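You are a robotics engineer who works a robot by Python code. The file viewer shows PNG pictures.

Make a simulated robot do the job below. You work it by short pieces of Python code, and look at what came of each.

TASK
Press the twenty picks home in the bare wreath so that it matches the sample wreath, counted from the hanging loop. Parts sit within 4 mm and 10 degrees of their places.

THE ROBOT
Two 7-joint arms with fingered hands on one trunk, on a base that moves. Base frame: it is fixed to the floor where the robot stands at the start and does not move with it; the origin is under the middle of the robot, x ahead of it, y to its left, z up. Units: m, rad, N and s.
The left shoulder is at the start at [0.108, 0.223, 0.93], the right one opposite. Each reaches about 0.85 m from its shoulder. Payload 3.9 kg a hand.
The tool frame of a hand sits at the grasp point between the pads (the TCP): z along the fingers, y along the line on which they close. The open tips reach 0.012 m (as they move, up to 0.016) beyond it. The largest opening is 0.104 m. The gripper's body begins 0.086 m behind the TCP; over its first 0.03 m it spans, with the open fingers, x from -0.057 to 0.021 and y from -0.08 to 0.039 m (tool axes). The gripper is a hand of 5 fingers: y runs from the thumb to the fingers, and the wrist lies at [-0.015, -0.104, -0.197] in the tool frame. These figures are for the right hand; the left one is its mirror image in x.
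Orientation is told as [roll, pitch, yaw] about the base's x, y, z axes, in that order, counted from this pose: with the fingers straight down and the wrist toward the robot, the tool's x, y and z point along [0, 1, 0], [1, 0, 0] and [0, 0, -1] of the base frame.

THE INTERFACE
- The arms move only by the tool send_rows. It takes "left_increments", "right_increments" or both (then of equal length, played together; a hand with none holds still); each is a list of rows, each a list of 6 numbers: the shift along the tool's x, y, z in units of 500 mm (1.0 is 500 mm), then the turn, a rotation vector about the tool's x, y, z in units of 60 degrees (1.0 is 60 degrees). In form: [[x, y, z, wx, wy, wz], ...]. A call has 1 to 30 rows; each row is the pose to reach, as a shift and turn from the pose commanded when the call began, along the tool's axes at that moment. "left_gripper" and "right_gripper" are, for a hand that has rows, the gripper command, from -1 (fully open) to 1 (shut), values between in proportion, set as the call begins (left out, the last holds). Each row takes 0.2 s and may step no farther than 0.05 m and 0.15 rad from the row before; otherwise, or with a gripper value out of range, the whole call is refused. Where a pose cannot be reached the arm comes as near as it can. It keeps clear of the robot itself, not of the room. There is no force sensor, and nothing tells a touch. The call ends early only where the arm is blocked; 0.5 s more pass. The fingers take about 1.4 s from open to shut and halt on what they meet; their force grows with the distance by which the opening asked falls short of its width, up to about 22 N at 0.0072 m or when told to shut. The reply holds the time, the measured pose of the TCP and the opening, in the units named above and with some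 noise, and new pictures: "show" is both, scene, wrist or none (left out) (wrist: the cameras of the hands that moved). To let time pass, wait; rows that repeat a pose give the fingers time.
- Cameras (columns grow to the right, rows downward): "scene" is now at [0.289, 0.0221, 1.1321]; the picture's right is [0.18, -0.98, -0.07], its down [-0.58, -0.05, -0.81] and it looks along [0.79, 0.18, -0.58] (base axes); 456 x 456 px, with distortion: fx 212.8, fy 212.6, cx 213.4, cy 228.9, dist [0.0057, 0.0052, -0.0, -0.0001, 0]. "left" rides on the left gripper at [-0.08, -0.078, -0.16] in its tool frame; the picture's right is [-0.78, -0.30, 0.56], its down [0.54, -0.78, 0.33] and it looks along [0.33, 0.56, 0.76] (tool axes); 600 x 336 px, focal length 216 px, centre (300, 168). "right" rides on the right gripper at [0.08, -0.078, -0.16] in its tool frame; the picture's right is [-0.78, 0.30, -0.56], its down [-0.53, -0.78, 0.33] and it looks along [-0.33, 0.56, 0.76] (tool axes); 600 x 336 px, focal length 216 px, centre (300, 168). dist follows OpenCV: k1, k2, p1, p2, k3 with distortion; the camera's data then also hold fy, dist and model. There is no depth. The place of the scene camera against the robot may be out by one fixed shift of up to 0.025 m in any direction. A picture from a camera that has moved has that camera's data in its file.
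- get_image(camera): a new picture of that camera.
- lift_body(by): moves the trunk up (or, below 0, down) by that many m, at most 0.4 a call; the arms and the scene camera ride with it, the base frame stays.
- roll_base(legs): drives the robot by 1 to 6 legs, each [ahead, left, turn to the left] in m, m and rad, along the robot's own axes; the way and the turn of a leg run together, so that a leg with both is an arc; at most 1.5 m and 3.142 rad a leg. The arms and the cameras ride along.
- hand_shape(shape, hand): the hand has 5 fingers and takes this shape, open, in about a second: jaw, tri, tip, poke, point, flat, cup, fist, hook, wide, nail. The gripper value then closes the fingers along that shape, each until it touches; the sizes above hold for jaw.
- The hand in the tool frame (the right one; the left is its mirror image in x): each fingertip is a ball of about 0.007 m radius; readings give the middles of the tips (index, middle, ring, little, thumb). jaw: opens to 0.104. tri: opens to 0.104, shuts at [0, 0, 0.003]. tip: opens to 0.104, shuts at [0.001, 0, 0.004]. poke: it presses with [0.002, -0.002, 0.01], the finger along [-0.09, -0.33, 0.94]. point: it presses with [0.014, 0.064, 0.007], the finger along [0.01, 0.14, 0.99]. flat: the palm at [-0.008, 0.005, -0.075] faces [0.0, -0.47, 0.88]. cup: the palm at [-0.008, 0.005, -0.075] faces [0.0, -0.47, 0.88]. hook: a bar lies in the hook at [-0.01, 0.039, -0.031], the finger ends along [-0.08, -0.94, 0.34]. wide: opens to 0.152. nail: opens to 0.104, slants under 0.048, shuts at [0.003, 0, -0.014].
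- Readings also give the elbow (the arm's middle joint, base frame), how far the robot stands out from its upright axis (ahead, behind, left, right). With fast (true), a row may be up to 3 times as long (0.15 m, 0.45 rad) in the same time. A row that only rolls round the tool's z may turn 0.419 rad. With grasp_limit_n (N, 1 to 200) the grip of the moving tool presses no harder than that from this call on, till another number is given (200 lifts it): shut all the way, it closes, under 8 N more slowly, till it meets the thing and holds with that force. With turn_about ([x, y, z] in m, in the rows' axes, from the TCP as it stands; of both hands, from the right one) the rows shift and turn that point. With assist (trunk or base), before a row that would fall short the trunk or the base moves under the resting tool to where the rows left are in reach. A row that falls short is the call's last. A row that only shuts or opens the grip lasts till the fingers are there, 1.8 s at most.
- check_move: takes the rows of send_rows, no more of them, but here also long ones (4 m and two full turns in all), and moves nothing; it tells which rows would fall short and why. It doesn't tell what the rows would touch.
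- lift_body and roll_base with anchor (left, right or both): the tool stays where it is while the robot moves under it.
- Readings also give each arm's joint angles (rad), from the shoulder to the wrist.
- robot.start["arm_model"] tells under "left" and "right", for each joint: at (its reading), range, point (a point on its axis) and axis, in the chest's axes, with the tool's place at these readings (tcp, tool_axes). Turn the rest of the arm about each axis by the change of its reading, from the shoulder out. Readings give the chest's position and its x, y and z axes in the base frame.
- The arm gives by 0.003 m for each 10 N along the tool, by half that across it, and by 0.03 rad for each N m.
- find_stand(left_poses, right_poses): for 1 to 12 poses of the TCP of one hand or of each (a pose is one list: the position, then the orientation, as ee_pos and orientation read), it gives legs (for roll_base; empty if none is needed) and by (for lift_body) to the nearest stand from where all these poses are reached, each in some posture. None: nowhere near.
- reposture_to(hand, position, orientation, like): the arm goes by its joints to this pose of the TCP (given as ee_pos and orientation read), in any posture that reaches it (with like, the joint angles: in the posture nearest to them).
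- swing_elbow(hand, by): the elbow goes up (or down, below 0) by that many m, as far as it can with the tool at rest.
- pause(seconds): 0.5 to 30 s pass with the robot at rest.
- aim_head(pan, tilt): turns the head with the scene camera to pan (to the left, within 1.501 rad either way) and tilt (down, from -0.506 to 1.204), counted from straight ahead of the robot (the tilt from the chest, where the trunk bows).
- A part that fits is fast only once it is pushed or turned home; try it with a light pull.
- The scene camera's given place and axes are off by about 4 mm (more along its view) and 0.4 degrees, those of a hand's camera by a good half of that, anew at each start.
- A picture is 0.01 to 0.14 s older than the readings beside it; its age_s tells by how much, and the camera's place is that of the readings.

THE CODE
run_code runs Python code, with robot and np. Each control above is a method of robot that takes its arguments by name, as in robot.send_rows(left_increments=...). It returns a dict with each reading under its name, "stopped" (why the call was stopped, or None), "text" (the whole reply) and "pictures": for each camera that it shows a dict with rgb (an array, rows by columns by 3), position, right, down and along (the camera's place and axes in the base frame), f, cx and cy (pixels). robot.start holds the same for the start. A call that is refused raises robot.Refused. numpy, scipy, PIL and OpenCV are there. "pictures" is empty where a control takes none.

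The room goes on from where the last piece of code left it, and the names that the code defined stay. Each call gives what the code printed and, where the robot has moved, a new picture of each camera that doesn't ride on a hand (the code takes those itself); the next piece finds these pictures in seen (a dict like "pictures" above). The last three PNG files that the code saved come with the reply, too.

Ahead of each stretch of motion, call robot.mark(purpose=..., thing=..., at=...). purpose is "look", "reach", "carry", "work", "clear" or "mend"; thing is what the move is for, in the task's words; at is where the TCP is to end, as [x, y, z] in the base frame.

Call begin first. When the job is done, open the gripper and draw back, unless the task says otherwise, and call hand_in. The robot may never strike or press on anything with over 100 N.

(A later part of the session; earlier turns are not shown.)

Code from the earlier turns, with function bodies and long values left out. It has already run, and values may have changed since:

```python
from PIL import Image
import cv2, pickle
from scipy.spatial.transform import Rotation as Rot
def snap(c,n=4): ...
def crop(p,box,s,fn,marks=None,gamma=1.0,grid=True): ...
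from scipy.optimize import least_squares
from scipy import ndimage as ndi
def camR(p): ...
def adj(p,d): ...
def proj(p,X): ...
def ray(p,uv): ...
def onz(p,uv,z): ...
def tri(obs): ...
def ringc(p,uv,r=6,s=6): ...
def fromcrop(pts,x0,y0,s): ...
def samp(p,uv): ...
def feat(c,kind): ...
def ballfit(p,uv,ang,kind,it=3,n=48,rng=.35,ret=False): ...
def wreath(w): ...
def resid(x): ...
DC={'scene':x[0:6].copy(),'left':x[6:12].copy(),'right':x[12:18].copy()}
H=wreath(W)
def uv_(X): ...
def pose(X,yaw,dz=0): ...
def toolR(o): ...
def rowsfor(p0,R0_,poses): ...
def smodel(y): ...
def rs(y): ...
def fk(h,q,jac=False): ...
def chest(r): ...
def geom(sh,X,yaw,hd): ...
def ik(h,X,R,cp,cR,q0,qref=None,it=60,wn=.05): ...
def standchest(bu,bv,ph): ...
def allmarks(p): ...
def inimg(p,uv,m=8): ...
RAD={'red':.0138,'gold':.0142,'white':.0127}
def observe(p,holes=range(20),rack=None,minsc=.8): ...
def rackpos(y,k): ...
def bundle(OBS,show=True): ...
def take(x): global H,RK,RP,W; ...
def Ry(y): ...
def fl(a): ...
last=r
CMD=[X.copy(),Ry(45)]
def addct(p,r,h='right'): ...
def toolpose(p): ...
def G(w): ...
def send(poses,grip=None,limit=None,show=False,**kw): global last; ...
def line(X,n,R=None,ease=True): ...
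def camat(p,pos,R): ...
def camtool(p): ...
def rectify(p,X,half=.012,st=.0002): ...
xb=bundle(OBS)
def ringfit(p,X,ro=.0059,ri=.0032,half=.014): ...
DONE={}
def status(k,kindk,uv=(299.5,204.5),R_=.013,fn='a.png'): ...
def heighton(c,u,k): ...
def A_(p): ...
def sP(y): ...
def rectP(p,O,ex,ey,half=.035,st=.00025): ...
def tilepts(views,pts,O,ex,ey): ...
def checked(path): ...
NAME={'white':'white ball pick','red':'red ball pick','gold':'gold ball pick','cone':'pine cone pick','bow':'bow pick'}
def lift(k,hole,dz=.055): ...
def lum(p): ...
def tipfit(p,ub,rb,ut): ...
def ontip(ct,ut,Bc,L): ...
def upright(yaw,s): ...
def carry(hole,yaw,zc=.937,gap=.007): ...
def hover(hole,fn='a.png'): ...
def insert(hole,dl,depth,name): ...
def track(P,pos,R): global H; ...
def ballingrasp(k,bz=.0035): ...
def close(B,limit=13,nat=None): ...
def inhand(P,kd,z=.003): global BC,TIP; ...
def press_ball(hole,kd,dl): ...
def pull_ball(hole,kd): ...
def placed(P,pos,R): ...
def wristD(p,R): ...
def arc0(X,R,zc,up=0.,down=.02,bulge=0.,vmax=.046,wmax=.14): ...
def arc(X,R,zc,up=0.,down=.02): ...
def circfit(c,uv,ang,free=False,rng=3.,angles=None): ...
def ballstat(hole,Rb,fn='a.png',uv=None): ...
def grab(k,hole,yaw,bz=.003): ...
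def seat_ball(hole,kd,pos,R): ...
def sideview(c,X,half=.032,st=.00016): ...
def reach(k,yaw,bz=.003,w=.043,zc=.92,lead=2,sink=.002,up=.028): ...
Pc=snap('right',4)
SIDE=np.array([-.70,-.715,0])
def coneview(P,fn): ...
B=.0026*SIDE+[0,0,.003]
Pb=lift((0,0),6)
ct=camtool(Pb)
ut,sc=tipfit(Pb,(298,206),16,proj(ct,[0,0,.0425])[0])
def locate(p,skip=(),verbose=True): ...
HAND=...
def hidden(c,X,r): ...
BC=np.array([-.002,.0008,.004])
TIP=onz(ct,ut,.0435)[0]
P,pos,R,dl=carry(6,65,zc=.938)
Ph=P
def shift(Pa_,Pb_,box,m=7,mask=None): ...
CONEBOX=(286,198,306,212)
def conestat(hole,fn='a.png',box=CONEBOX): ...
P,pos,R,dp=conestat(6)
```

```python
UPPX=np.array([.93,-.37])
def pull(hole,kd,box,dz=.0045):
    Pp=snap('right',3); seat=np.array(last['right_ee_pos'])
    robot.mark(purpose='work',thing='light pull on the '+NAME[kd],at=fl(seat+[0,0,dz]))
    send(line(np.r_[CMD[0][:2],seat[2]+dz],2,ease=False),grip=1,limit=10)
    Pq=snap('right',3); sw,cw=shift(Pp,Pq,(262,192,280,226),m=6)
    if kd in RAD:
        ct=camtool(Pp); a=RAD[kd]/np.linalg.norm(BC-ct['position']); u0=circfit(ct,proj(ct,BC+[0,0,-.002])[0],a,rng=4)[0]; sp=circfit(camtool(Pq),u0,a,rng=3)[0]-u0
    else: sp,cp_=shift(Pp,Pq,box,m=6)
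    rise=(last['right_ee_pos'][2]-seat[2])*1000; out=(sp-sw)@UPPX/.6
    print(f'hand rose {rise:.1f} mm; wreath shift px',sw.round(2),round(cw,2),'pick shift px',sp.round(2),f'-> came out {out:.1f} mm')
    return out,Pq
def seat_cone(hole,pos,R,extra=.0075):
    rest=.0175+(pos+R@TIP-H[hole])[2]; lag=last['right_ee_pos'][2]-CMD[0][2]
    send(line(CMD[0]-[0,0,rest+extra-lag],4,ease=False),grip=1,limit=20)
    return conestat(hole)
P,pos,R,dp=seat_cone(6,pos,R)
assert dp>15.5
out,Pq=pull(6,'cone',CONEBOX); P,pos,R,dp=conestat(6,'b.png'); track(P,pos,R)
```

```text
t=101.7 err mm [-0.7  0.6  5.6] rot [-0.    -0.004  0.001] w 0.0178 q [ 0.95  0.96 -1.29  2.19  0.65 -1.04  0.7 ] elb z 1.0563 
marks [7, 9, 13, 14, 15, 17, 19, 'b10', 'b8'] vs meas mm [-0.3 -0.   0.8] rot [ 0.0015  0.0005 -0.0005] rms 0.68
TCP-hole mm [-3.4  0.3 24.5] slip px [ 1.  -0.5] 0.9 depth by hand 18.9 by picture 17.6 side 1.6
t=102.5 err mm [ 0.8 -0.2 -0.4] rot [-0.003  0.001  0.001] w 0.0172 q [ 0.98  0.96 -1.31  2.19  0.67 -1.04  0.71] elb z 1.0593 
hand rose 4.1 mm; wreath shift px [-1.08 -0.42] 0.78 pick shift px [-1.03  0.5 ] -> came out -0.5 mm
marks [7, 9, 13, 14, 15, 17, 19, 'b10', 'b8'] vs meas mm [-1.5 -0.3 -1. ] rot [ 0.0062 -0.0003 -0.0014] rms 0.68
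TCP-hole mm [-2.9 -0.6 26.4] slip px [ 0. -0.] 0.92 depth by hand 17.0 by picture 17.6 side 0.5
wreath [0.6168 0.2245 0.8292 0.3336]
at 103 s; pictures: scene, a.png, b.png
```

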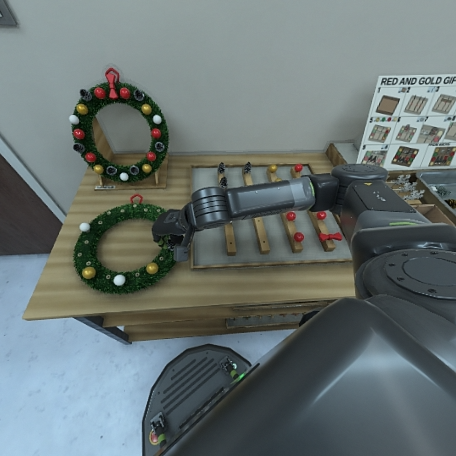

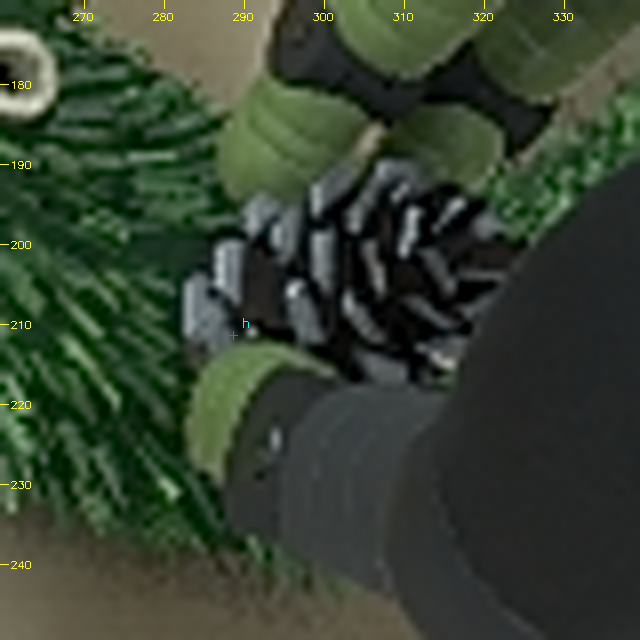

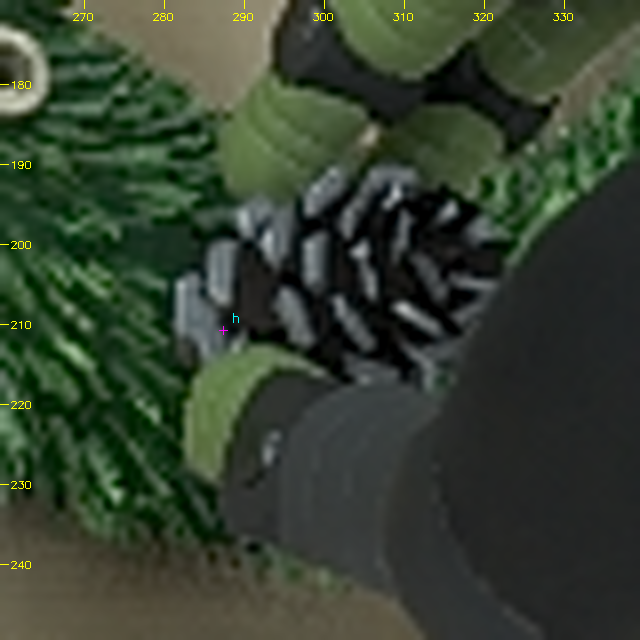

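```python
DONE[6]='cone'
PROF=np.array([(-14,7),(-12,10),(-6,13),(2,14),(10,13),(18,10),(25,6.5),(30,3)])/1000
def coneoutline(c,C,ax):
    "C: point of the axis 17 mm over the base; ax: unit vector to the apex"
    a=np.cross(ax,[.6,.8,0.05]);a/=np.linalg.norm(a);b=np.cross(ax,a); th=np.arange(36)*np.pi/18
    pts=np.vstack([C+(z-.003)*ax+r*(np.cos(th)[:,None]*a+np.sin(th)[:,None]*b) for z,r in PROF])
    return cv2.convexHull(proj(c,pts).astype(np.float32))[:,0]
def conemask(P):
    rgb=P['rgb'][150:260,250:350].astype(np.float32); Y=rgb.mean(2)
    tex=ndi.maximum_filter(Y,5)-ndi.minimum_filter(Y,5)
    dark=Y<np.percentile(Y[40:70,35:65],45)+8; blue=(rgb[...,2]-rgb[...,0])/(Y+10)
    bg=np.median(blue[0:20,0:25])
    return ((dark|(blue>max(bg,0)+.05))&(rgb[...,1]<1.25*rgb[...,2]+6)).astype(np.float32)
def conefit(P,z):
    ct=camtool(P); M=cv2.resize(ndi.grey_closing(conemask(P),size=3),None,fx=4,fy=4,interpolation=cv2.INTER_LINEAR)
    ign=np.zeros(M.shape,np.uint8); cv2.fillPoly(ign,[((np.array([(349,176),(331,193),(319,208),(312,228),(284,228),(284,260),(350,260)])-[250,150])*4).astype(np.int32)],1)
    F=(M*2-1)*(1-ign); best=None
    for x_ in np.arange(-.005,.0051,.00025):
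        for y_ in np.arange(-.005,.0051,.00025):
            if best is None: O=coneoutline(ct,np.array([0,0,z]),np.array([0,0,-1.])); u0=proj(ct,[0,0,z])[0]
            m=np.zeros(M.shape,np.uint8); cv2.fillConvexPoly(m,np.round((O+proj(ct,[x_,y_,z])[0]-u0-[250,150]+.5)*4*16-8).astype(np.int32),1,shift=4)
            sc=F[m>0].sum()/m.sum()
            if best is None or sc>best[0]: best=(sc,x_,y_)
    B=np.array([best[1],best[2],z]); im=crop(P,(260,165,345,245),8,None,gamma=.8)
    cv2.polylines(im,[np.round((coneoutline(ct,B,np.array([0,0,-1.]))-[260,165]+.5)*8).astype(np.int32)],True,(255,0,255),1)
    print('cone in tool mm',(B*1000).round(1),round(best[0],2)); return B,im
B,im0=conefit(Pc,.004)
reach((0,1),50,bz=.004,up=.035)
Pc2=snap('right',4); zt=(last['right_ee_pos'][2]+toolpose(Pc2)[0][2]+CMD[0][2])/3-.853
B,im=conefit(Pc2,zt); Image.fromarray(np.hstack([im0,im])).save('a.png')
```

```text
cone in tool mm [-1.5 -2.7  4. ] 0.95
path rows 9 bulge 0.0 D 0.304 0.352
t=105.3 err mm [ 0.7 -1.1 -2. ] rot [-0.003  0.004 -0.002] w 0.0435 q [ 0.88  1.46 -1.23  2.09  0.99 -0.69  0.52] elb z 1.145 
cone in tool mm [ 1.8 -1.   2.6] 0.94
at 105 s; pictures: scene, a.png
```

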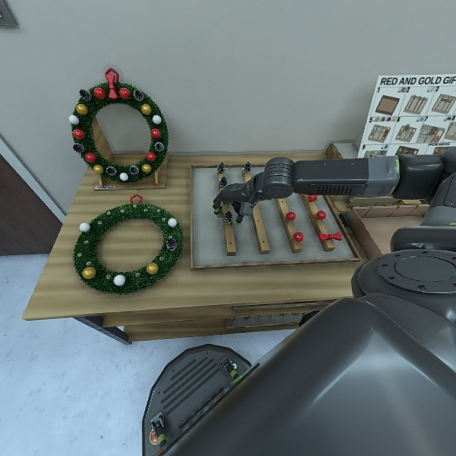

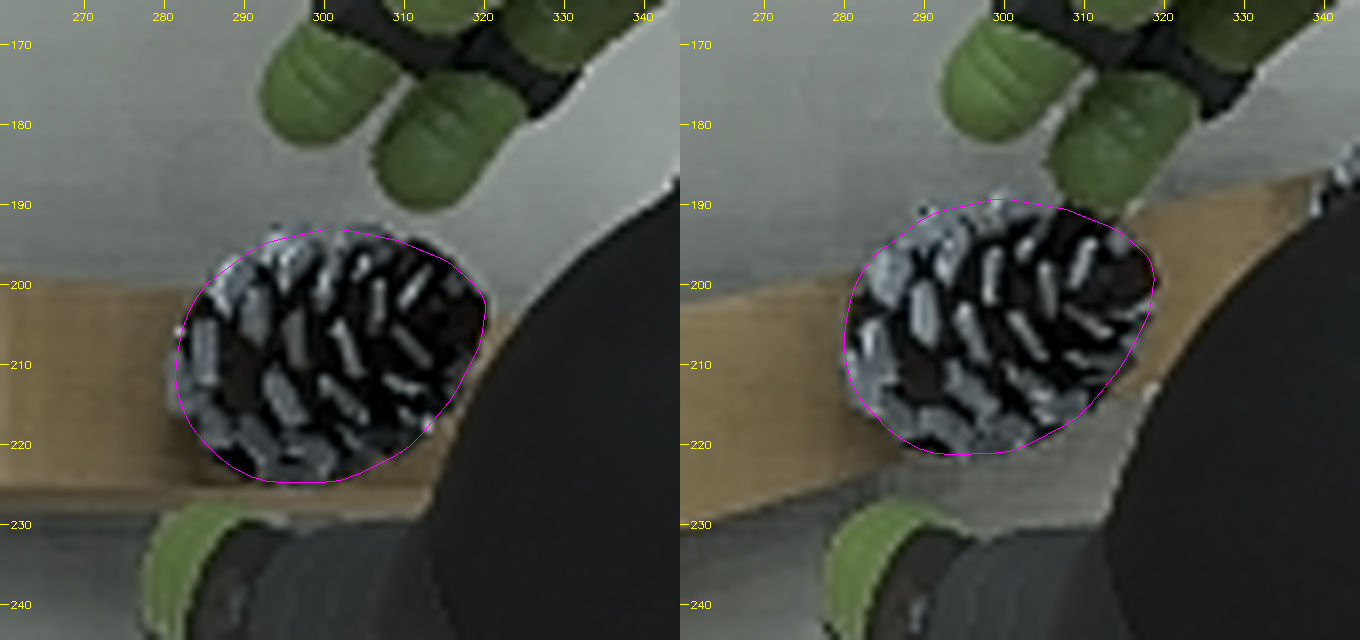

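```python
def circum(r):
    T=np.array(r['right_fingertips'])[[0,1,4]][:,:2]; A=2*(T[0]-T[1:]); b=(T[0]@T[0])-(T[1:]**2).sum(1); return np.linalg.solve(A,b)
def grabcone(k,hole,B):
    global BC,TIP
    z0=last['right_ee_pos'][2]
    close(B,nat=np.array([-.0006,0,B[2]])); z=B[2]+(last['right_ee_pos'][2]-z0)*.4
    Pb=lift(k,hole); ct=camtool(Pb)
    ut,sc=tipfit(Pb,(298,206),16,proj(ct,[0,0,z+.0385])[0]); TIP=onz(ct,ut,z+.0388)[0]
    cc=circum(last); BC=np.array([cc[0]*.6+.0006,cc[1]*.6,z])
    print('circumcentre',cc*1000,'BC',(BC*1000).round(1),'tip',(TIP*1000).round(1),round(sc,2),'lean',np.degrees((TIP-BC)[:2]/.0388).round(1))
    showcone(Pb,ut); return Pb
def showcone(Pb,ut):
    ct=camtool(Pb); im=crop(Pb,(260,175,335,240),11,None,[(*ut,'t')],gamma=.7); ax=(BC-TIP)/np.linalg.norm(BC-TIP)
    cv2.polylines(im,[np.round((coneoutline(ct,BC,ax)-[260,175]+.5)*11).astype(np.int32)],True,(255,0,255),1); Image.fromarray(im).save('b.png')
Pb=grabcone((0,1),2,B)
```

```text
t=106.3 err mm [ 2.1  0.1 -0.8] rot [-0.003  0.004 -0.002] w 0.0189 q [ 0.88  1.46 -1.23  2.1   0.98 -0.7   0.52] elb z 1.145 
[[0.0089, 0.0162, 0.004], [-0.0074, 0.0175, 0.0054], [-0.0005, -0.0227, 0.0038]]
t=107.7 err mm [ 1.3 -1.  -1.9] rot [-0.003  0.004 -0.002] w 0.0167 q [ 0.96  1.51 -1.14  2.16  1.14 -0.81  0.46] elb z 1.1591 
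circumcentre [-1.8888 -0.8915] BC [-0.5 -0.5  3.1] tip [-1.  -0.8 41.9] 0.77 lean [-0.7 -0.4]
at 108 s; pictures: scene, b.png
```

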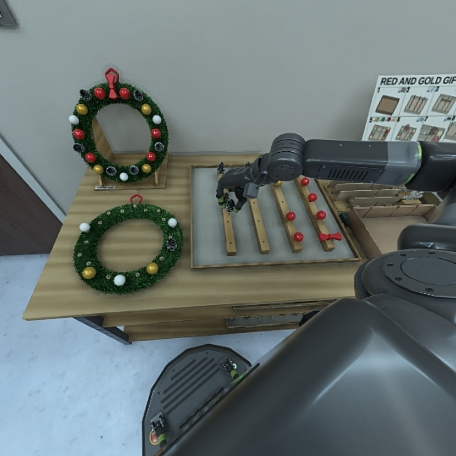

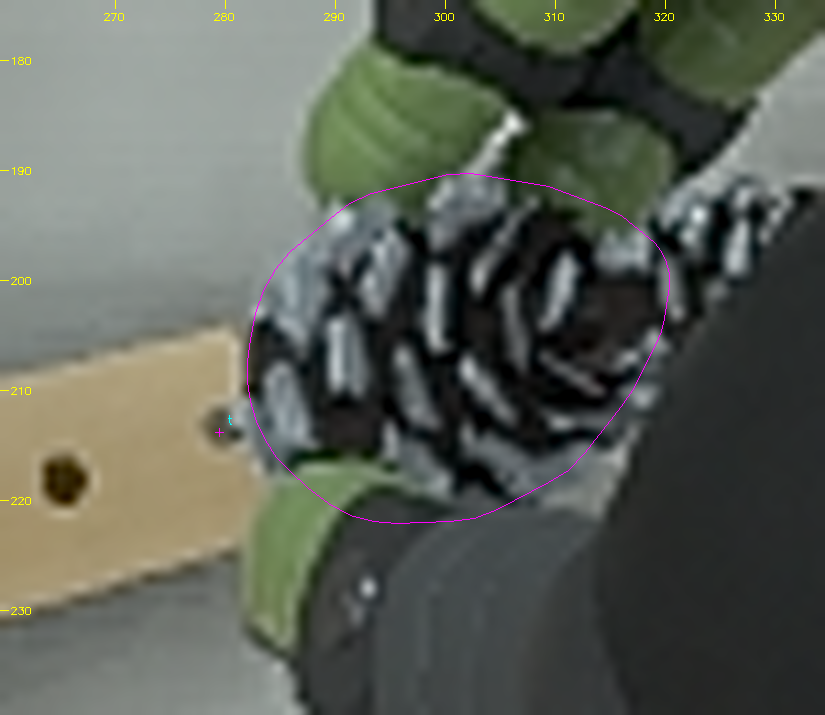

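```python
def press_cone(hole,dl):
    insert(hole,dl,.008,NAME['cone'])
    P,pos,R,dp=conestat(hole)
    if not(dp>3 and (pos+R@TIP-H[hole])[2]<-.003): raise RuntimeError('not sure it entered')
    P,pos,R,dp=seat_cone(hole,pos,R)
    if dp<15.7: raise RuntimeError('not home')
    out,Pq=pull(hole,'cone',CONEBOX); P,pos,R,dp=conestat(hole,'b.png'); track(P,pos,R)
    if out>1.8: raise RuntimeError('came out?')
    DONE[hole]='cone'
ct=camtool(Pb); TIP=onz(ct,(279.6,213.4),.0419)[0]; BC=np.array([-.0009,-.0017,.0031]); print(TIP)
P,pos,R,dl=carry(2,50,zc=.938); placed(P,pos,R); Ph=P; print(shift(Pb,Ph,CONEBOX))
assert np.linalg.norm(dl[:2])<.005
Image.open('a.png').save('c.png')
press_cone(2,dl)
```

```text
[-0.0011 -0.0003  0.0419]
path rows 9 bulge 0.0 D 0.334 0.474
t=110.8 err mm [0.5 2.5 0.9] rot [-0.     0.005 -0.002] w 0.0174 q [ 1.18  0.72 -1.24  1.58  0.96 -1.07  0.55] elb z 1.0729 
marks [0, 1, 3, 5, 14, 15, 17, 18, 19, 'b4', 'b16'] vs meas mm [-0.5 -0.9  0.3] rot [ 0.0006 -0.0005 -0.0029] rms 0.39
to go mm [-0.49 -1.6  -7.81] own ring [-0.43  0.  ] 0.79
placed (height, side, n) {4: [16.7, -0.2, 88], 16: [16.5, 0.2, 80]}
(array([1.3875, 1.6962]), 0.8511413931846619)
t=112.3 err mm [0.6 2.7 2.1] rot [-0.004  0.003 -0.003] w 0.017 q [ 1.15  0.72 -1.24  1.57  0.94 -1.04  0.55] elb z 1.0705 
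marks [0, 1, 3, 5, 15, 17, 18, 19, 'b4'] vs meas mm [ 0.9  0.5 -0.1] rot [0.0018 0.0011 0.0002] rms 0.35
TCP-hole mm [ 0.4  2.3 34.8] slip px [0.8 0.1] 0.87 depth by hand 7.1 by picture 5.0 side -0.1
t=113.4 err mm [0.1 1.6 6.5] rot [0.006 0.005 0.   ] w 0.0164 q [ 1.12  0.72 -1.24  1.56  0.92 -1.01  0.54] elb z 1.0615 
marks [0, 1, 3, 5, 15, 17, 18, 19, 'b4'] vs meas mm [ 0.1 -0.   0.4] rot [ 0.0002 -0.0007  0.0006] rms 0.63
TCP-hole mm [-0.2  2.4 23.9] slip px [0.7 0.1] 0.86 depth by hand 18.0 by picture 16.7 side 0.2
t=114.3 err mm [ 1.6 -0.7 -1.2] rot [-0.003  0.004 -0.003] w 0.0158 q [ 1.13  0.73 -1.24  1.58  0.92 -1.03  0.55] elb z 1.0655 
hand rose 3.3 mm; wreath shift px [0.05 0.29] 0.87 pick shift px [-0.97 -0.14] -> came out -1.3 mm
marks [0, 1, 3, 5, 15, 17, 18, 19, 'b4'] vs meas mm [-1.5  3.8 -2.1] rot [0.0021 0.0074 0.0113] rms 0.51
TCP-hole mm [-0.9  2.8 25.7] slip px [-0.2 -0.1] 0.88 depth by hand 16.2 by picture 17.2 side 1.1
wreath [0.6188 0.2221 0.8292 0.3223]
at 114 s; pictures: scene, c.png, a.png, b.png
```

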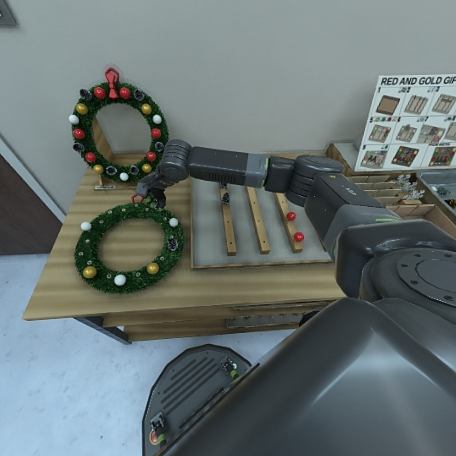

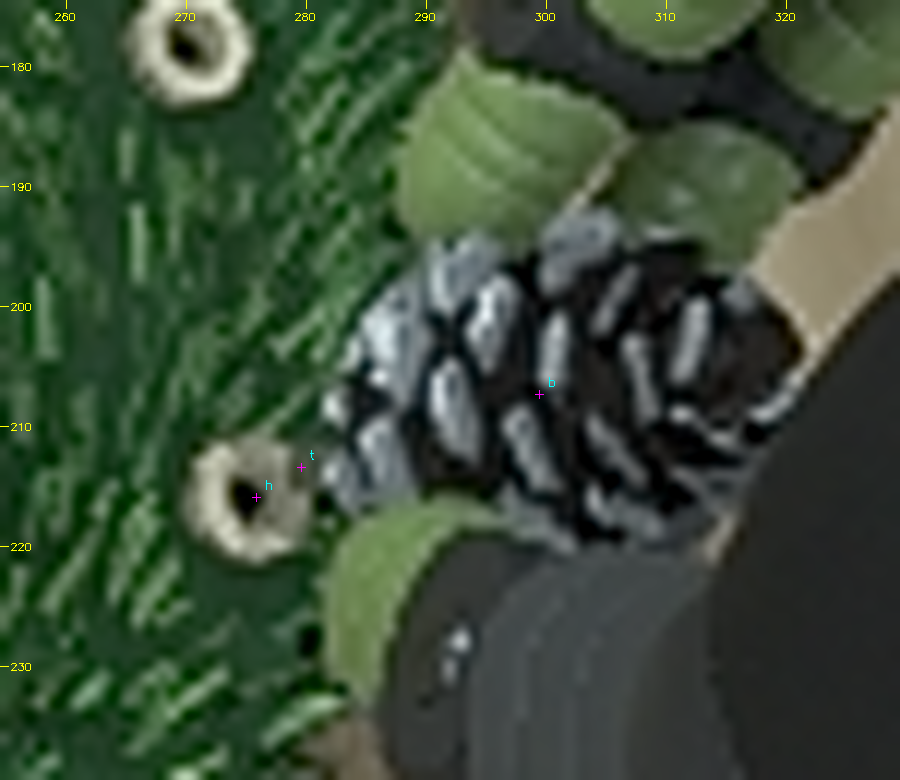

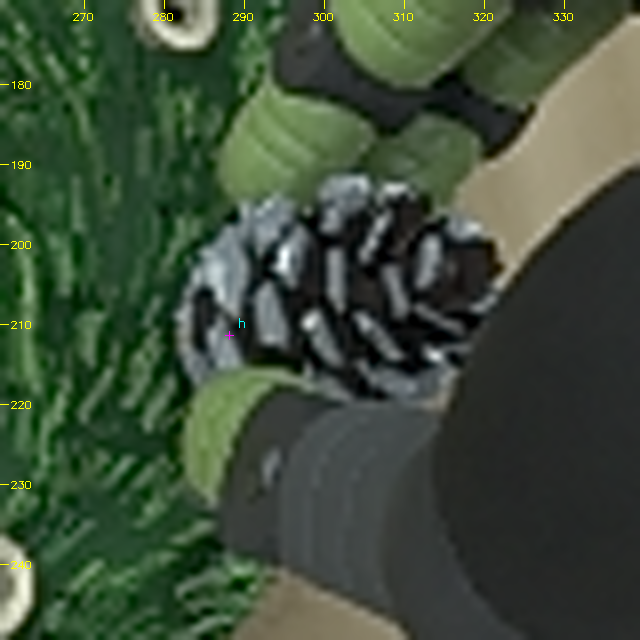

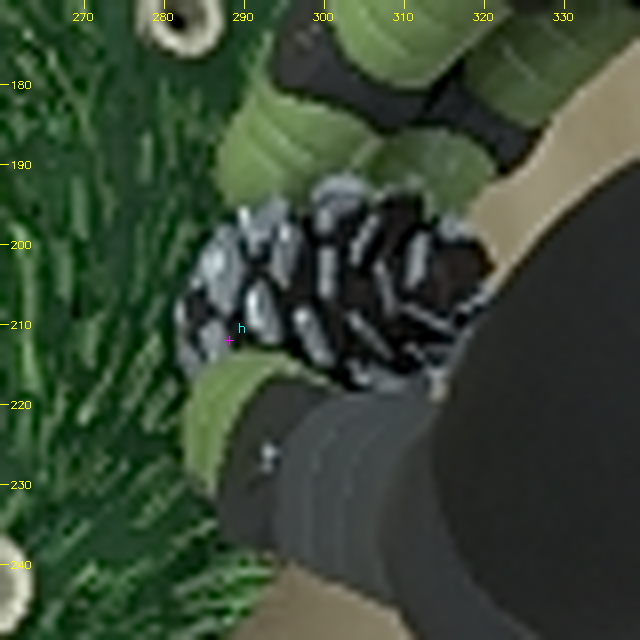

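```python
def pull(hole,kd,box,dz=.0042):
    Pp=snap('right',3); seat=(np.array(last['right_ee_pos'])+toolpose(Pp)[0])/2
    robot.mark(purpose='work',thing='light pull on the '+NAME[kd],at=fl(seat+[0,0,dz]))
    send(line(seat+[-.0015,.0003,dz],2,ease=False),grip=1,limit=10)
    Pq=snap('right',3); sw,cw=shift(Pp,Pq,(262,192,280,226),m=6)
    if kd in RAD:
        ct=camtool(Pp); a=RAD[kd]/np.linalg.norm(BC-ct['position']); u0=circfit(ct,proj(ct,BC+[0,0,-.002])[0],a,rng=4)[0]; sp=circfit(camtool(Pq),u0,a,rng=3)[0]-u0
    else: sp,cp_=shift(Pp,Pq,box,m=6)
    rise=(last['right_ee_pos'][2]-seat[2])*1000; out=(sp-sw)@UPPX/.6
    print(f'hand rose {rise:.1f} mm; wreath shift px',sw.round(2),round(cw,2),'pick shift px',sp.round(2),f'-> came out {out:.1f} mm')
    return out,Pq
def getcone(k,hole,yaw,up=.035):
    reach(k,yaw,bz=.0045,up=up)
    Pc2=snap('right',4); zt=(last['right_ee_pos'][2]+toolpose(Pc2)[0][2]+CMD[0][2])/3-.853
    B,im=conefit(Pc2,zt); Image.fromarray(im).save('a.png')
    assert np.abs(B[:2]).max()<.0045
    return grabcone(k,hole,B)
Pb=getcone((0,2),14,50)
```

```text
path rows 10 bulge 0.0 D 0.414 0.471
t=117.8 err mm [-1.3  1.2  0.3] rot [-0.003 -0.001 -0.003] w 0.0442 q [ 0.93  1.33 -1.16  1.8   1.24 -0.72  0.2 ] elb z 1.1221 
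cone in tool mm [-2.  -1.5  4.8] 0.93
t=118.9 err mm [-0.3  0.5  0.8] rot [-0.002  0.001 -0.003] w 0.0219 q [ 0.93  1.33 -1.16  1.8   1.24 -0.72  0.19] elb z 1.1238 
[[0.0097, 0.0177, 0.0041], [-0.009, 0.0184, 0.004], [-0.0001, -0.0189, 0.0031]]
t=120.3 err mm [ 1.4 -1.3  0. ] rot [-0.003 -0.001 -0.003] w 0.0202 q [ 1.    1.37 -1.09  1.85  1.33 -0.85  0.17] elb z 1.1402 
circumcentre [-1.1991  1.0962] BC [-0.1  0.7  5. ] tip [-0.3 -0.6 43.8] 0.83 lean [-0.3 -1.8]
at 120 s; pictures: scene, a.png, b.png
```

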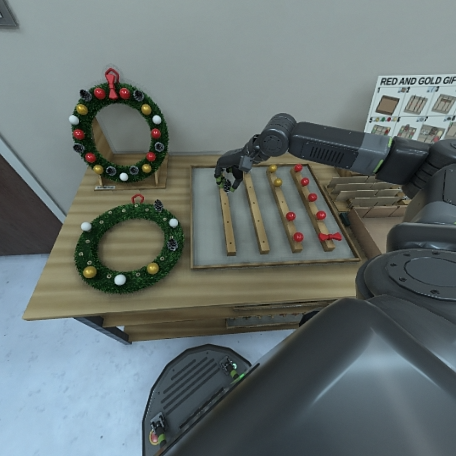

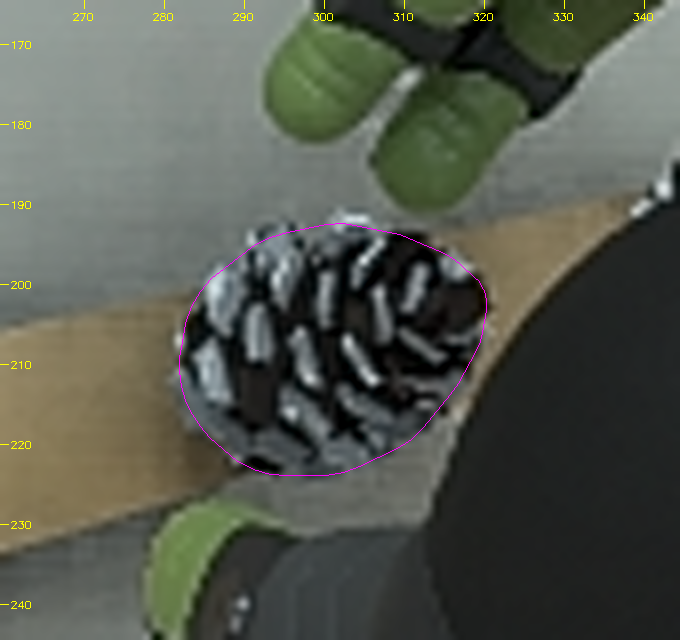

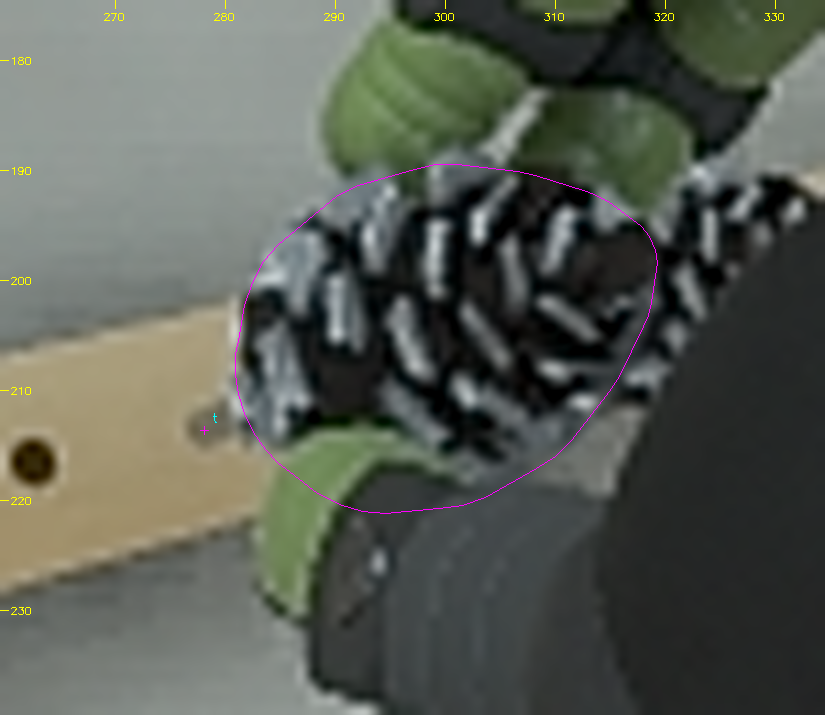

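```python
def putcone(hole,yaw):
    global Ph,P,pos,R,dl
    P,pos,R,dl=carry(hole,yaw,zc=.94); placed(P,pos,R); Ph=P; sh,sc=shift(Pb,Ph,CONEBOX); print('shift in hand',sh.round(2),round(sc,2))
    assert np.linalg.norm(dl[:2])<.005 and np.linalg.norm(sh)<1.0
    Image.open('a.png').save('c.png')
    press_cone(hole,dl)
putcone(14,65)
```

```text
path rows 14 bulge 0.0 D 0.389 0.504
t=124.3 err mm [-0.2 -1.3 -1.1] rot [ 0.002  0.002 -0.002] w 0.0202 q [ 1.21  0.22 -1.33  1.45  0.77 -1.1   0.66] elb z 1.0546 
marks [0, 13, 18, 19, 'b12'] vs meas mm [0.7 0.8 0.2] rot [-0.0001 -0.0011 -0.0003] rms 0.62
to go mm [ 0.    0.33 -5.85] own ring [-0.21  0.08] 0.71
placed (height, side, n) {12: [18.7, -0.4, 81]}
shift in hand [0.76 0.7 ] 0.9
Traceback (most recent call last):
  File "code64", line 7, in <module>
    putcone(14,65)
    ~~~~~~~^^^^^^^
  File "code64", line 4, in putcone
    assert np.linalg.norm(dl[:2])<.005 and np.linalg.norm(sh)<1.0
           ^^^^^^^^^^^^^^^^^^^^^^^^^^^^^^^^^^^^^^^^^^^^^^^^^^^^^^
AssertionError
at 124 s; pictures: scene, a.png
```

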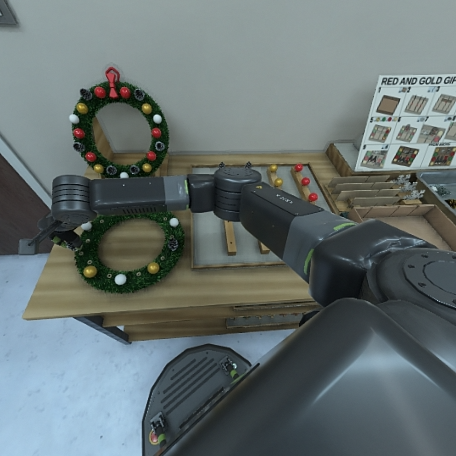

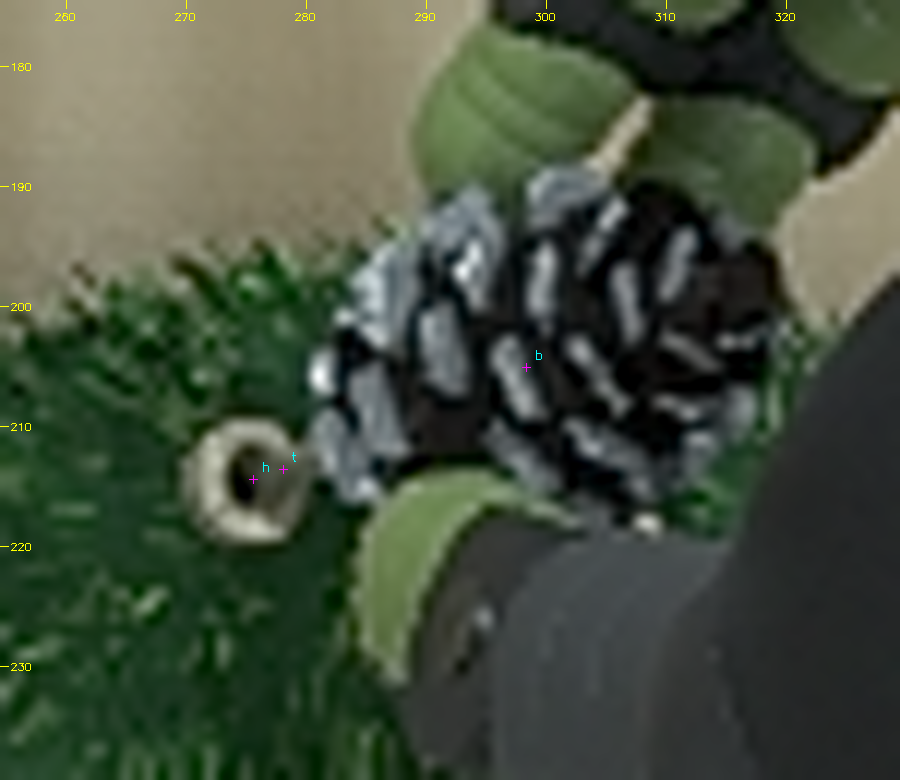

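```python
press_cone(14,dl)
```

```text
t=125.6 err mm [ 0.5 -1.1  2.8] rot [ 0.002  0.002 -0.002] w 0.0202 q [ 1.19  0.21 -1.34  1.44  0.76 -1.08  0.66] elb z 1.0484 
marks [0, 13, 18, 19, 'b12'] vs meas mm [-0.4 -0.6  0.2] rot [ 0.0007 -0.0013  0.0004] rms 0.74
TCP-hole mm [ 0.3 -1.1 39.1] slip px [-0.  -0.2] 0.94 depth by hand 4.7 by picture 4.5 side -0.3
t=126.6 err mm [-0.3 -0.5  5.3] rot [ 0.008  0.005 -0.001] w 0.0192 q [ 1.18  0.21 -1.36  1.42  0.74 -1.04  0.66] elb z 1.0452 
marks [13, 'b12'] vs meas mm [ 0.5  0.2 -0. ] rot [-0.0001 -0.0002 -0.0085] rms 0.18
TCP-hole mm [ 0.5 -1.1 24.8] slip px [0.6 1. ] 0.9 depth by hand 19.0 by picture 18.2 side -1.6
t=127.5 err mm [ 0.2 -1.1 -0.8] rot [ 0.001  0.003 -0.001] w 0.0193 q [ 1.18  0.21 -1.36  1.43  0.74 -1.05  0.67] elb z 1.0448 
hand rose 3.4 mm; wreath shift px [-0.25  0.46] 0.8 pick shift px [-0.91  0.56] -> came out -1.1 mm
marks [0, 13, 'b12'] vs meas mm [ 0.7  1.5 -0.4] rot [-0.0003 -0.0003 -0.003 ] rms 1.17
TCP-hole mm [-0.9 -0.9 27.6] slip px [-0.3  1.6] 0.88 depth by hand 16.2 by picture 18.4 side -0.9
wreath [0.6184 0.2208 0.8292 0.3253]
at 128 s; pictures: scene, a.png, b.png
```

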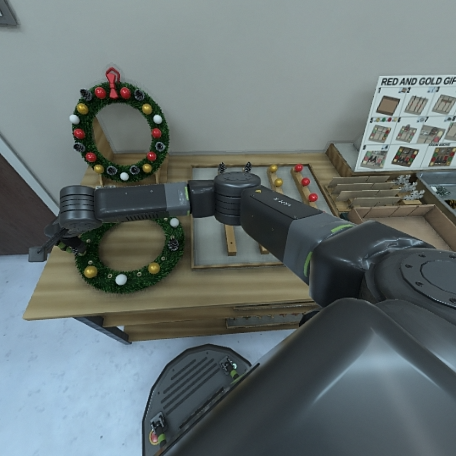

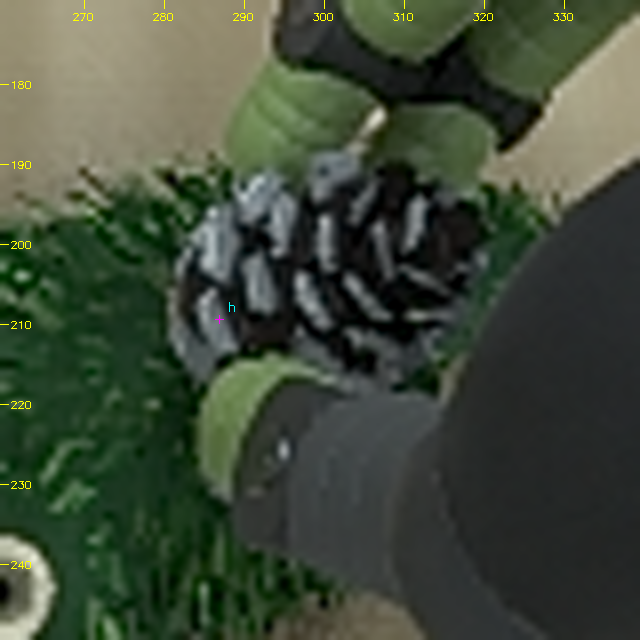

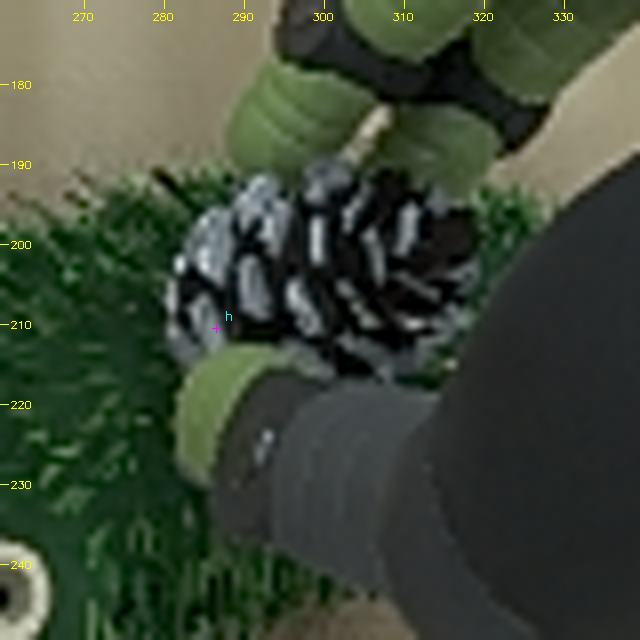

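```python
Pb=getcone((0,3),18,45)
```

```text
path rows 16 bulge 0.0 D 0.431 0.501
t=132.5 err mm [ 0.9 -0.1 -0.3] rot [0.001 0.007 0.006] w 0.0438 q [ 1.03  1.18 -1.16  1.47  1.37 -0.78  0.02] elb z 1.1034 
cone in tool mm [1.  0.3 4.2] 0.93
t=133.5 err mm [ 2.  -0.4 -1.2] rot [0.001 0.007 0.006] w 0.0217 q [ 1.03  1.18 -1.17  1.48  1.36 -0.77  0.03] elb z 1.1034 
[[0.0089, 0.0183, 0.0036], [-0.0091, 0.0171, 0.0047], [0.0002, -0.02, 0.0033]]
t=134.9 err mm [-0.9  0.5 -0.5] rot [0.001 0.006 0.004] w 0.0182 q [ 1.11  1.21 -1.12  1.54  1.38 -0.9   0.05] elb z 1.1224 
circumcentre [-2.6168 -0.2756] BC [-1.  -0.2  3.8] tip [-0.3  3.3 42.6] 0.73 lean [0.9 5.1]
at 135 s; pictures: scene, a.png, b.png
```

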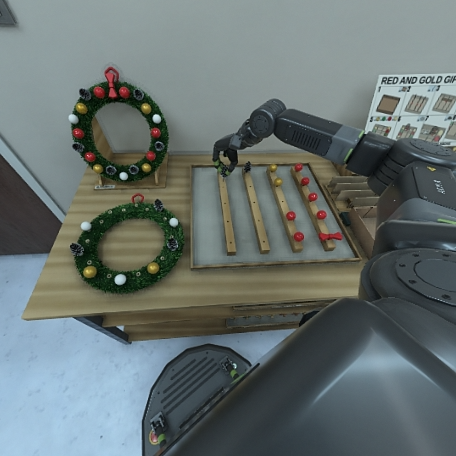

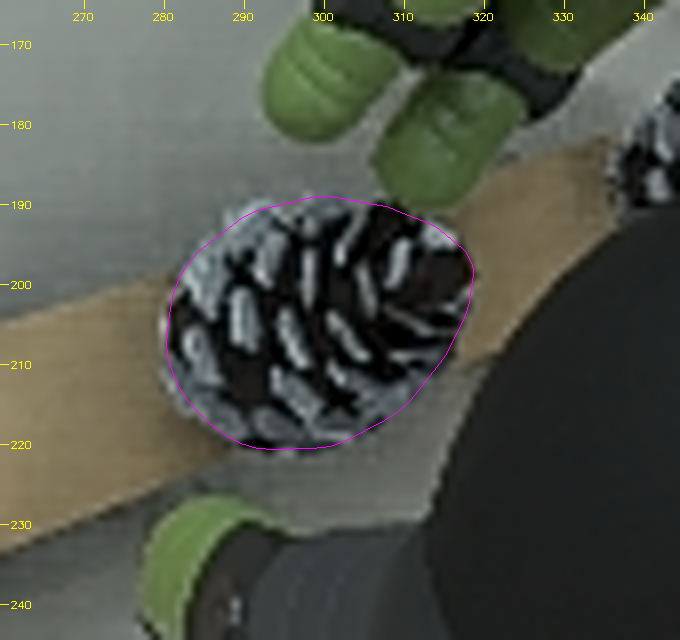

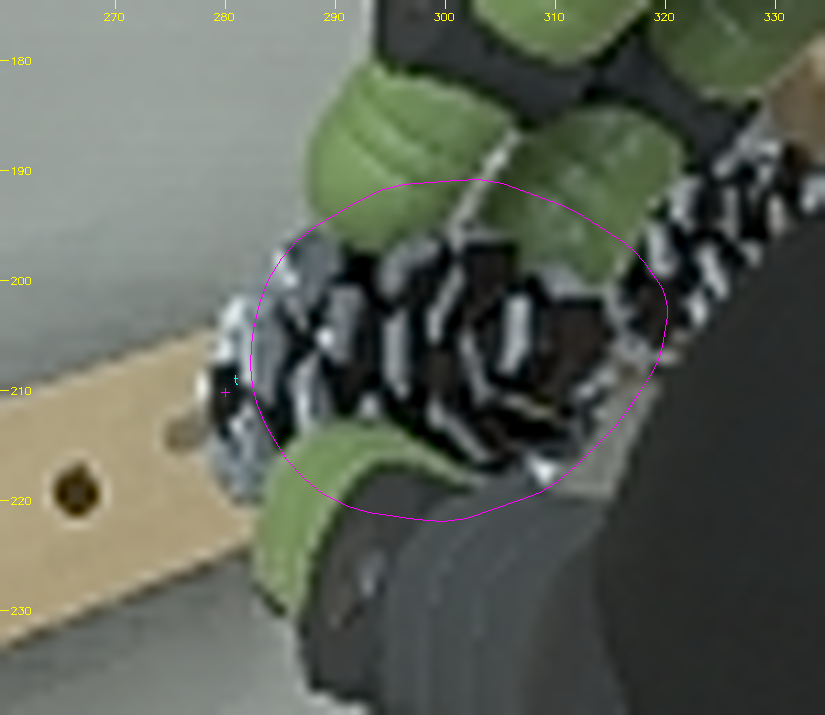

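```python
Pb2=snap('right',6); print(shift(Pb,Pb2,CONEBOX),last['right_fingertips']); ct=camtool(Pb2)
ut=np.array([276.3,213.9]); ims=[]
for zt,b in((.046,(-.0012,-.002)),(.049,(-.0015,-.001)),(.052,(-.002,0))):
    TIP=onz(ct,ut,zt)[0]; BC=np.array([*b,zt-.0388]); ax=(BC-TIP)/np.linalg.norm(BC-TIP); print(TIP,BC,np.degrees(-ax[:2]))
    im=crop(Pb2,(268,180,325,230),10,None,[(*ut,'t'),(*proj(ct,BC+.025*ax)[0],'a')],gamma=.6)
    cv2.polylines(im,[np.round((coneoutline(ct,BC,ax)-[268,180]+.5)*10).astype(np.int32)],True,(255,0,255),1); ims.append(im)
Image.fromarray(np.hstack(ims)).save('a.png')
Sb=snap('scene',8); sa=adj(Sb,DC['scene']+xb[30+6*10:36+6*10]); uu=proj(sa,CMD[0])[0].astype(int)
crop(Sb,(uu[0]-20,uu[1]-15,uu[0]+20,uu[1]+25),20,'b.png',[(*proj(sa,CMD[0]+CMD[1]@np.array([0,0,z]))[0],f'{z}') for z in(0,.043,.05)],gamma=.7)
```

```text
(array([-0.0023,  0.0048]), 0.9933992028236389) [[0.0091, 0.0123, 0.0039], [-0.0087, 0.0158, 0.0038], [-0.0246, -0.0055, -0.063], [-0.0356, -0.0065, -0.0693], [0.0009, -0.0171, 0.0024]]
[ 0.0006 -0.001   0.046 ] [-0.0012 -0.002   0.0072] [2.5818 1.4988]
[-0.0007  0.0002  0.049 ] [-0.0015 -0.001   0.0102] [1.2443 1.7722]
[-0.0019  0.0014  0.052 ] [-0.002   0.      0.0132] [0.2003 2.0447]
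at 135 s; pictures: a.png, b.png
```

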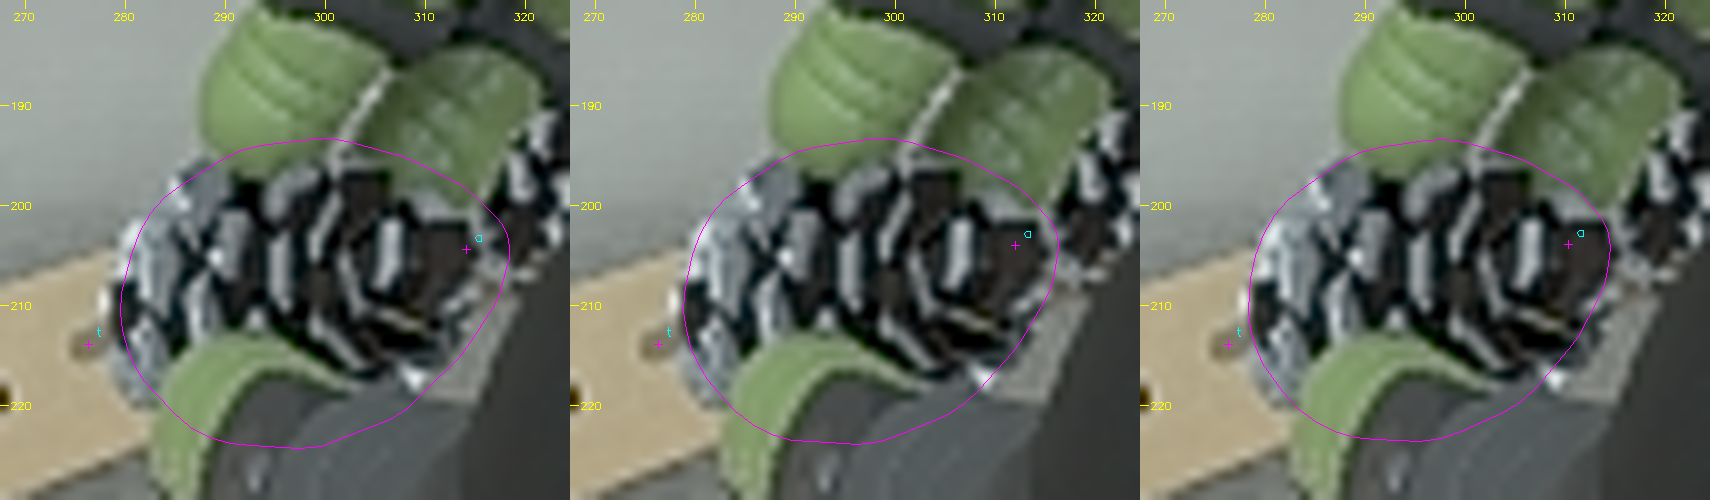

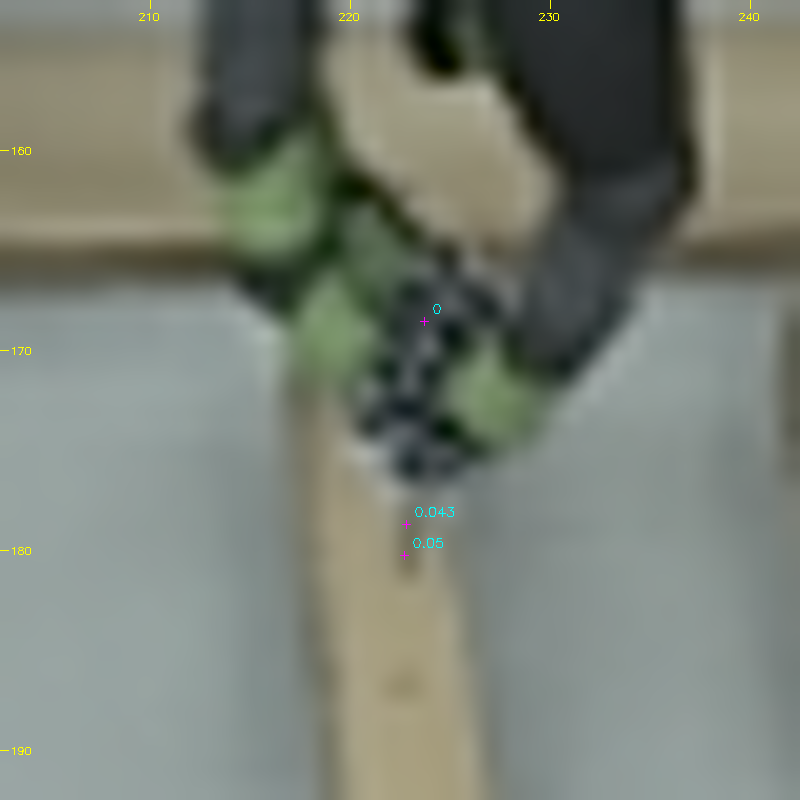

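```python
TIP=onz(ct,ut,.0515)[0]; BC=np.array([-.0013,-.0005,.0127]); Pb=Pb2
P,pos,R,dl=carry(18,48,zc=.95,gap=.008); placed(P,pos,R); Ph=P; sh,sc=shift(Pb,Ph,CONEBOX); print('shift in hand',sh.round(2),round(sc,2))
```

```text
path rows 13 bulge 0.0 D 0.473 0.563
t=138.6 err mm [-0.5  2.4  0. ] rot [0.001 0.    0.001] w 0.0167 q [ 1.3   0.26 -1.28  1.09  0.92 -1.08  0.56] elb z 1.09 
marks [0, 1, 13, 15, 17, 19, 'b16'] vs meas mm [-0.2 -1.2 -0.4] rot [ 0.0002 -0.0009 -0.0004] rms 0.37
to go mm [ 0.43 -0.59 -7.98] own ring [-0.14  0.01] 0.75
placed (height, side, n) {16: [15.9, -0.1, 90]}
shift in hand [-0.19  0.52] 0.91
at 139 s; pictures: scene, a.png
```

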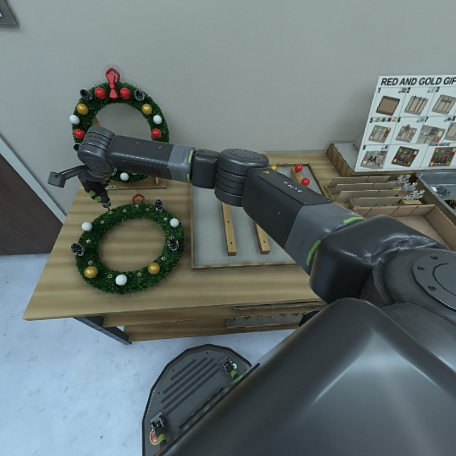

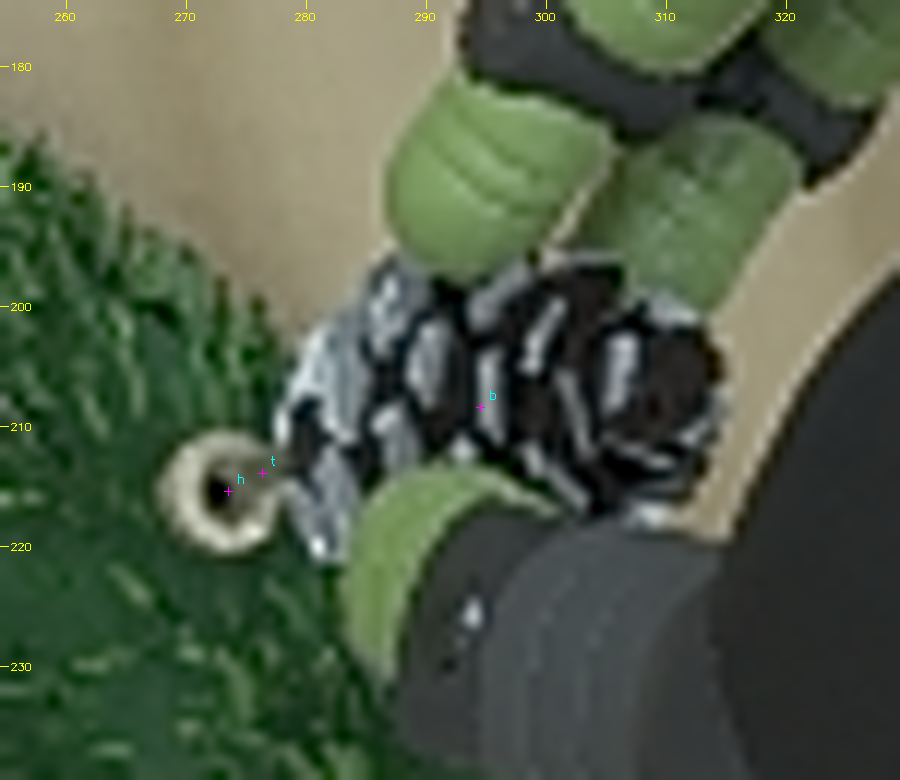

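```python
insert(18,dl,.008,NAME['cone'])
P,pos,R,dp=conestat(18)
```

```text
t=140.1 err mm [-0.5 -1.1  1. ] rot [0.002 0.002 0.001] w 0.0167 q [ 1.28  0.25 -1.29  1.07  0.9  -1.05  0.56] elb z 1.0832 
marks [0, 1, 15, 17, 19, 'b16'] vs meas mm [-0.1 -0.2 -0.1] rot [-0.0001  0.0004 -0.0005] rms 0.41
TCP-hole mm [-0.5  0.6 44.4] slip px [ 0.2 -0.1] 0.92 depth by hand 7.2 by picture 7.0 side -0.8
at 140 s; pictures: scene, a.png
```

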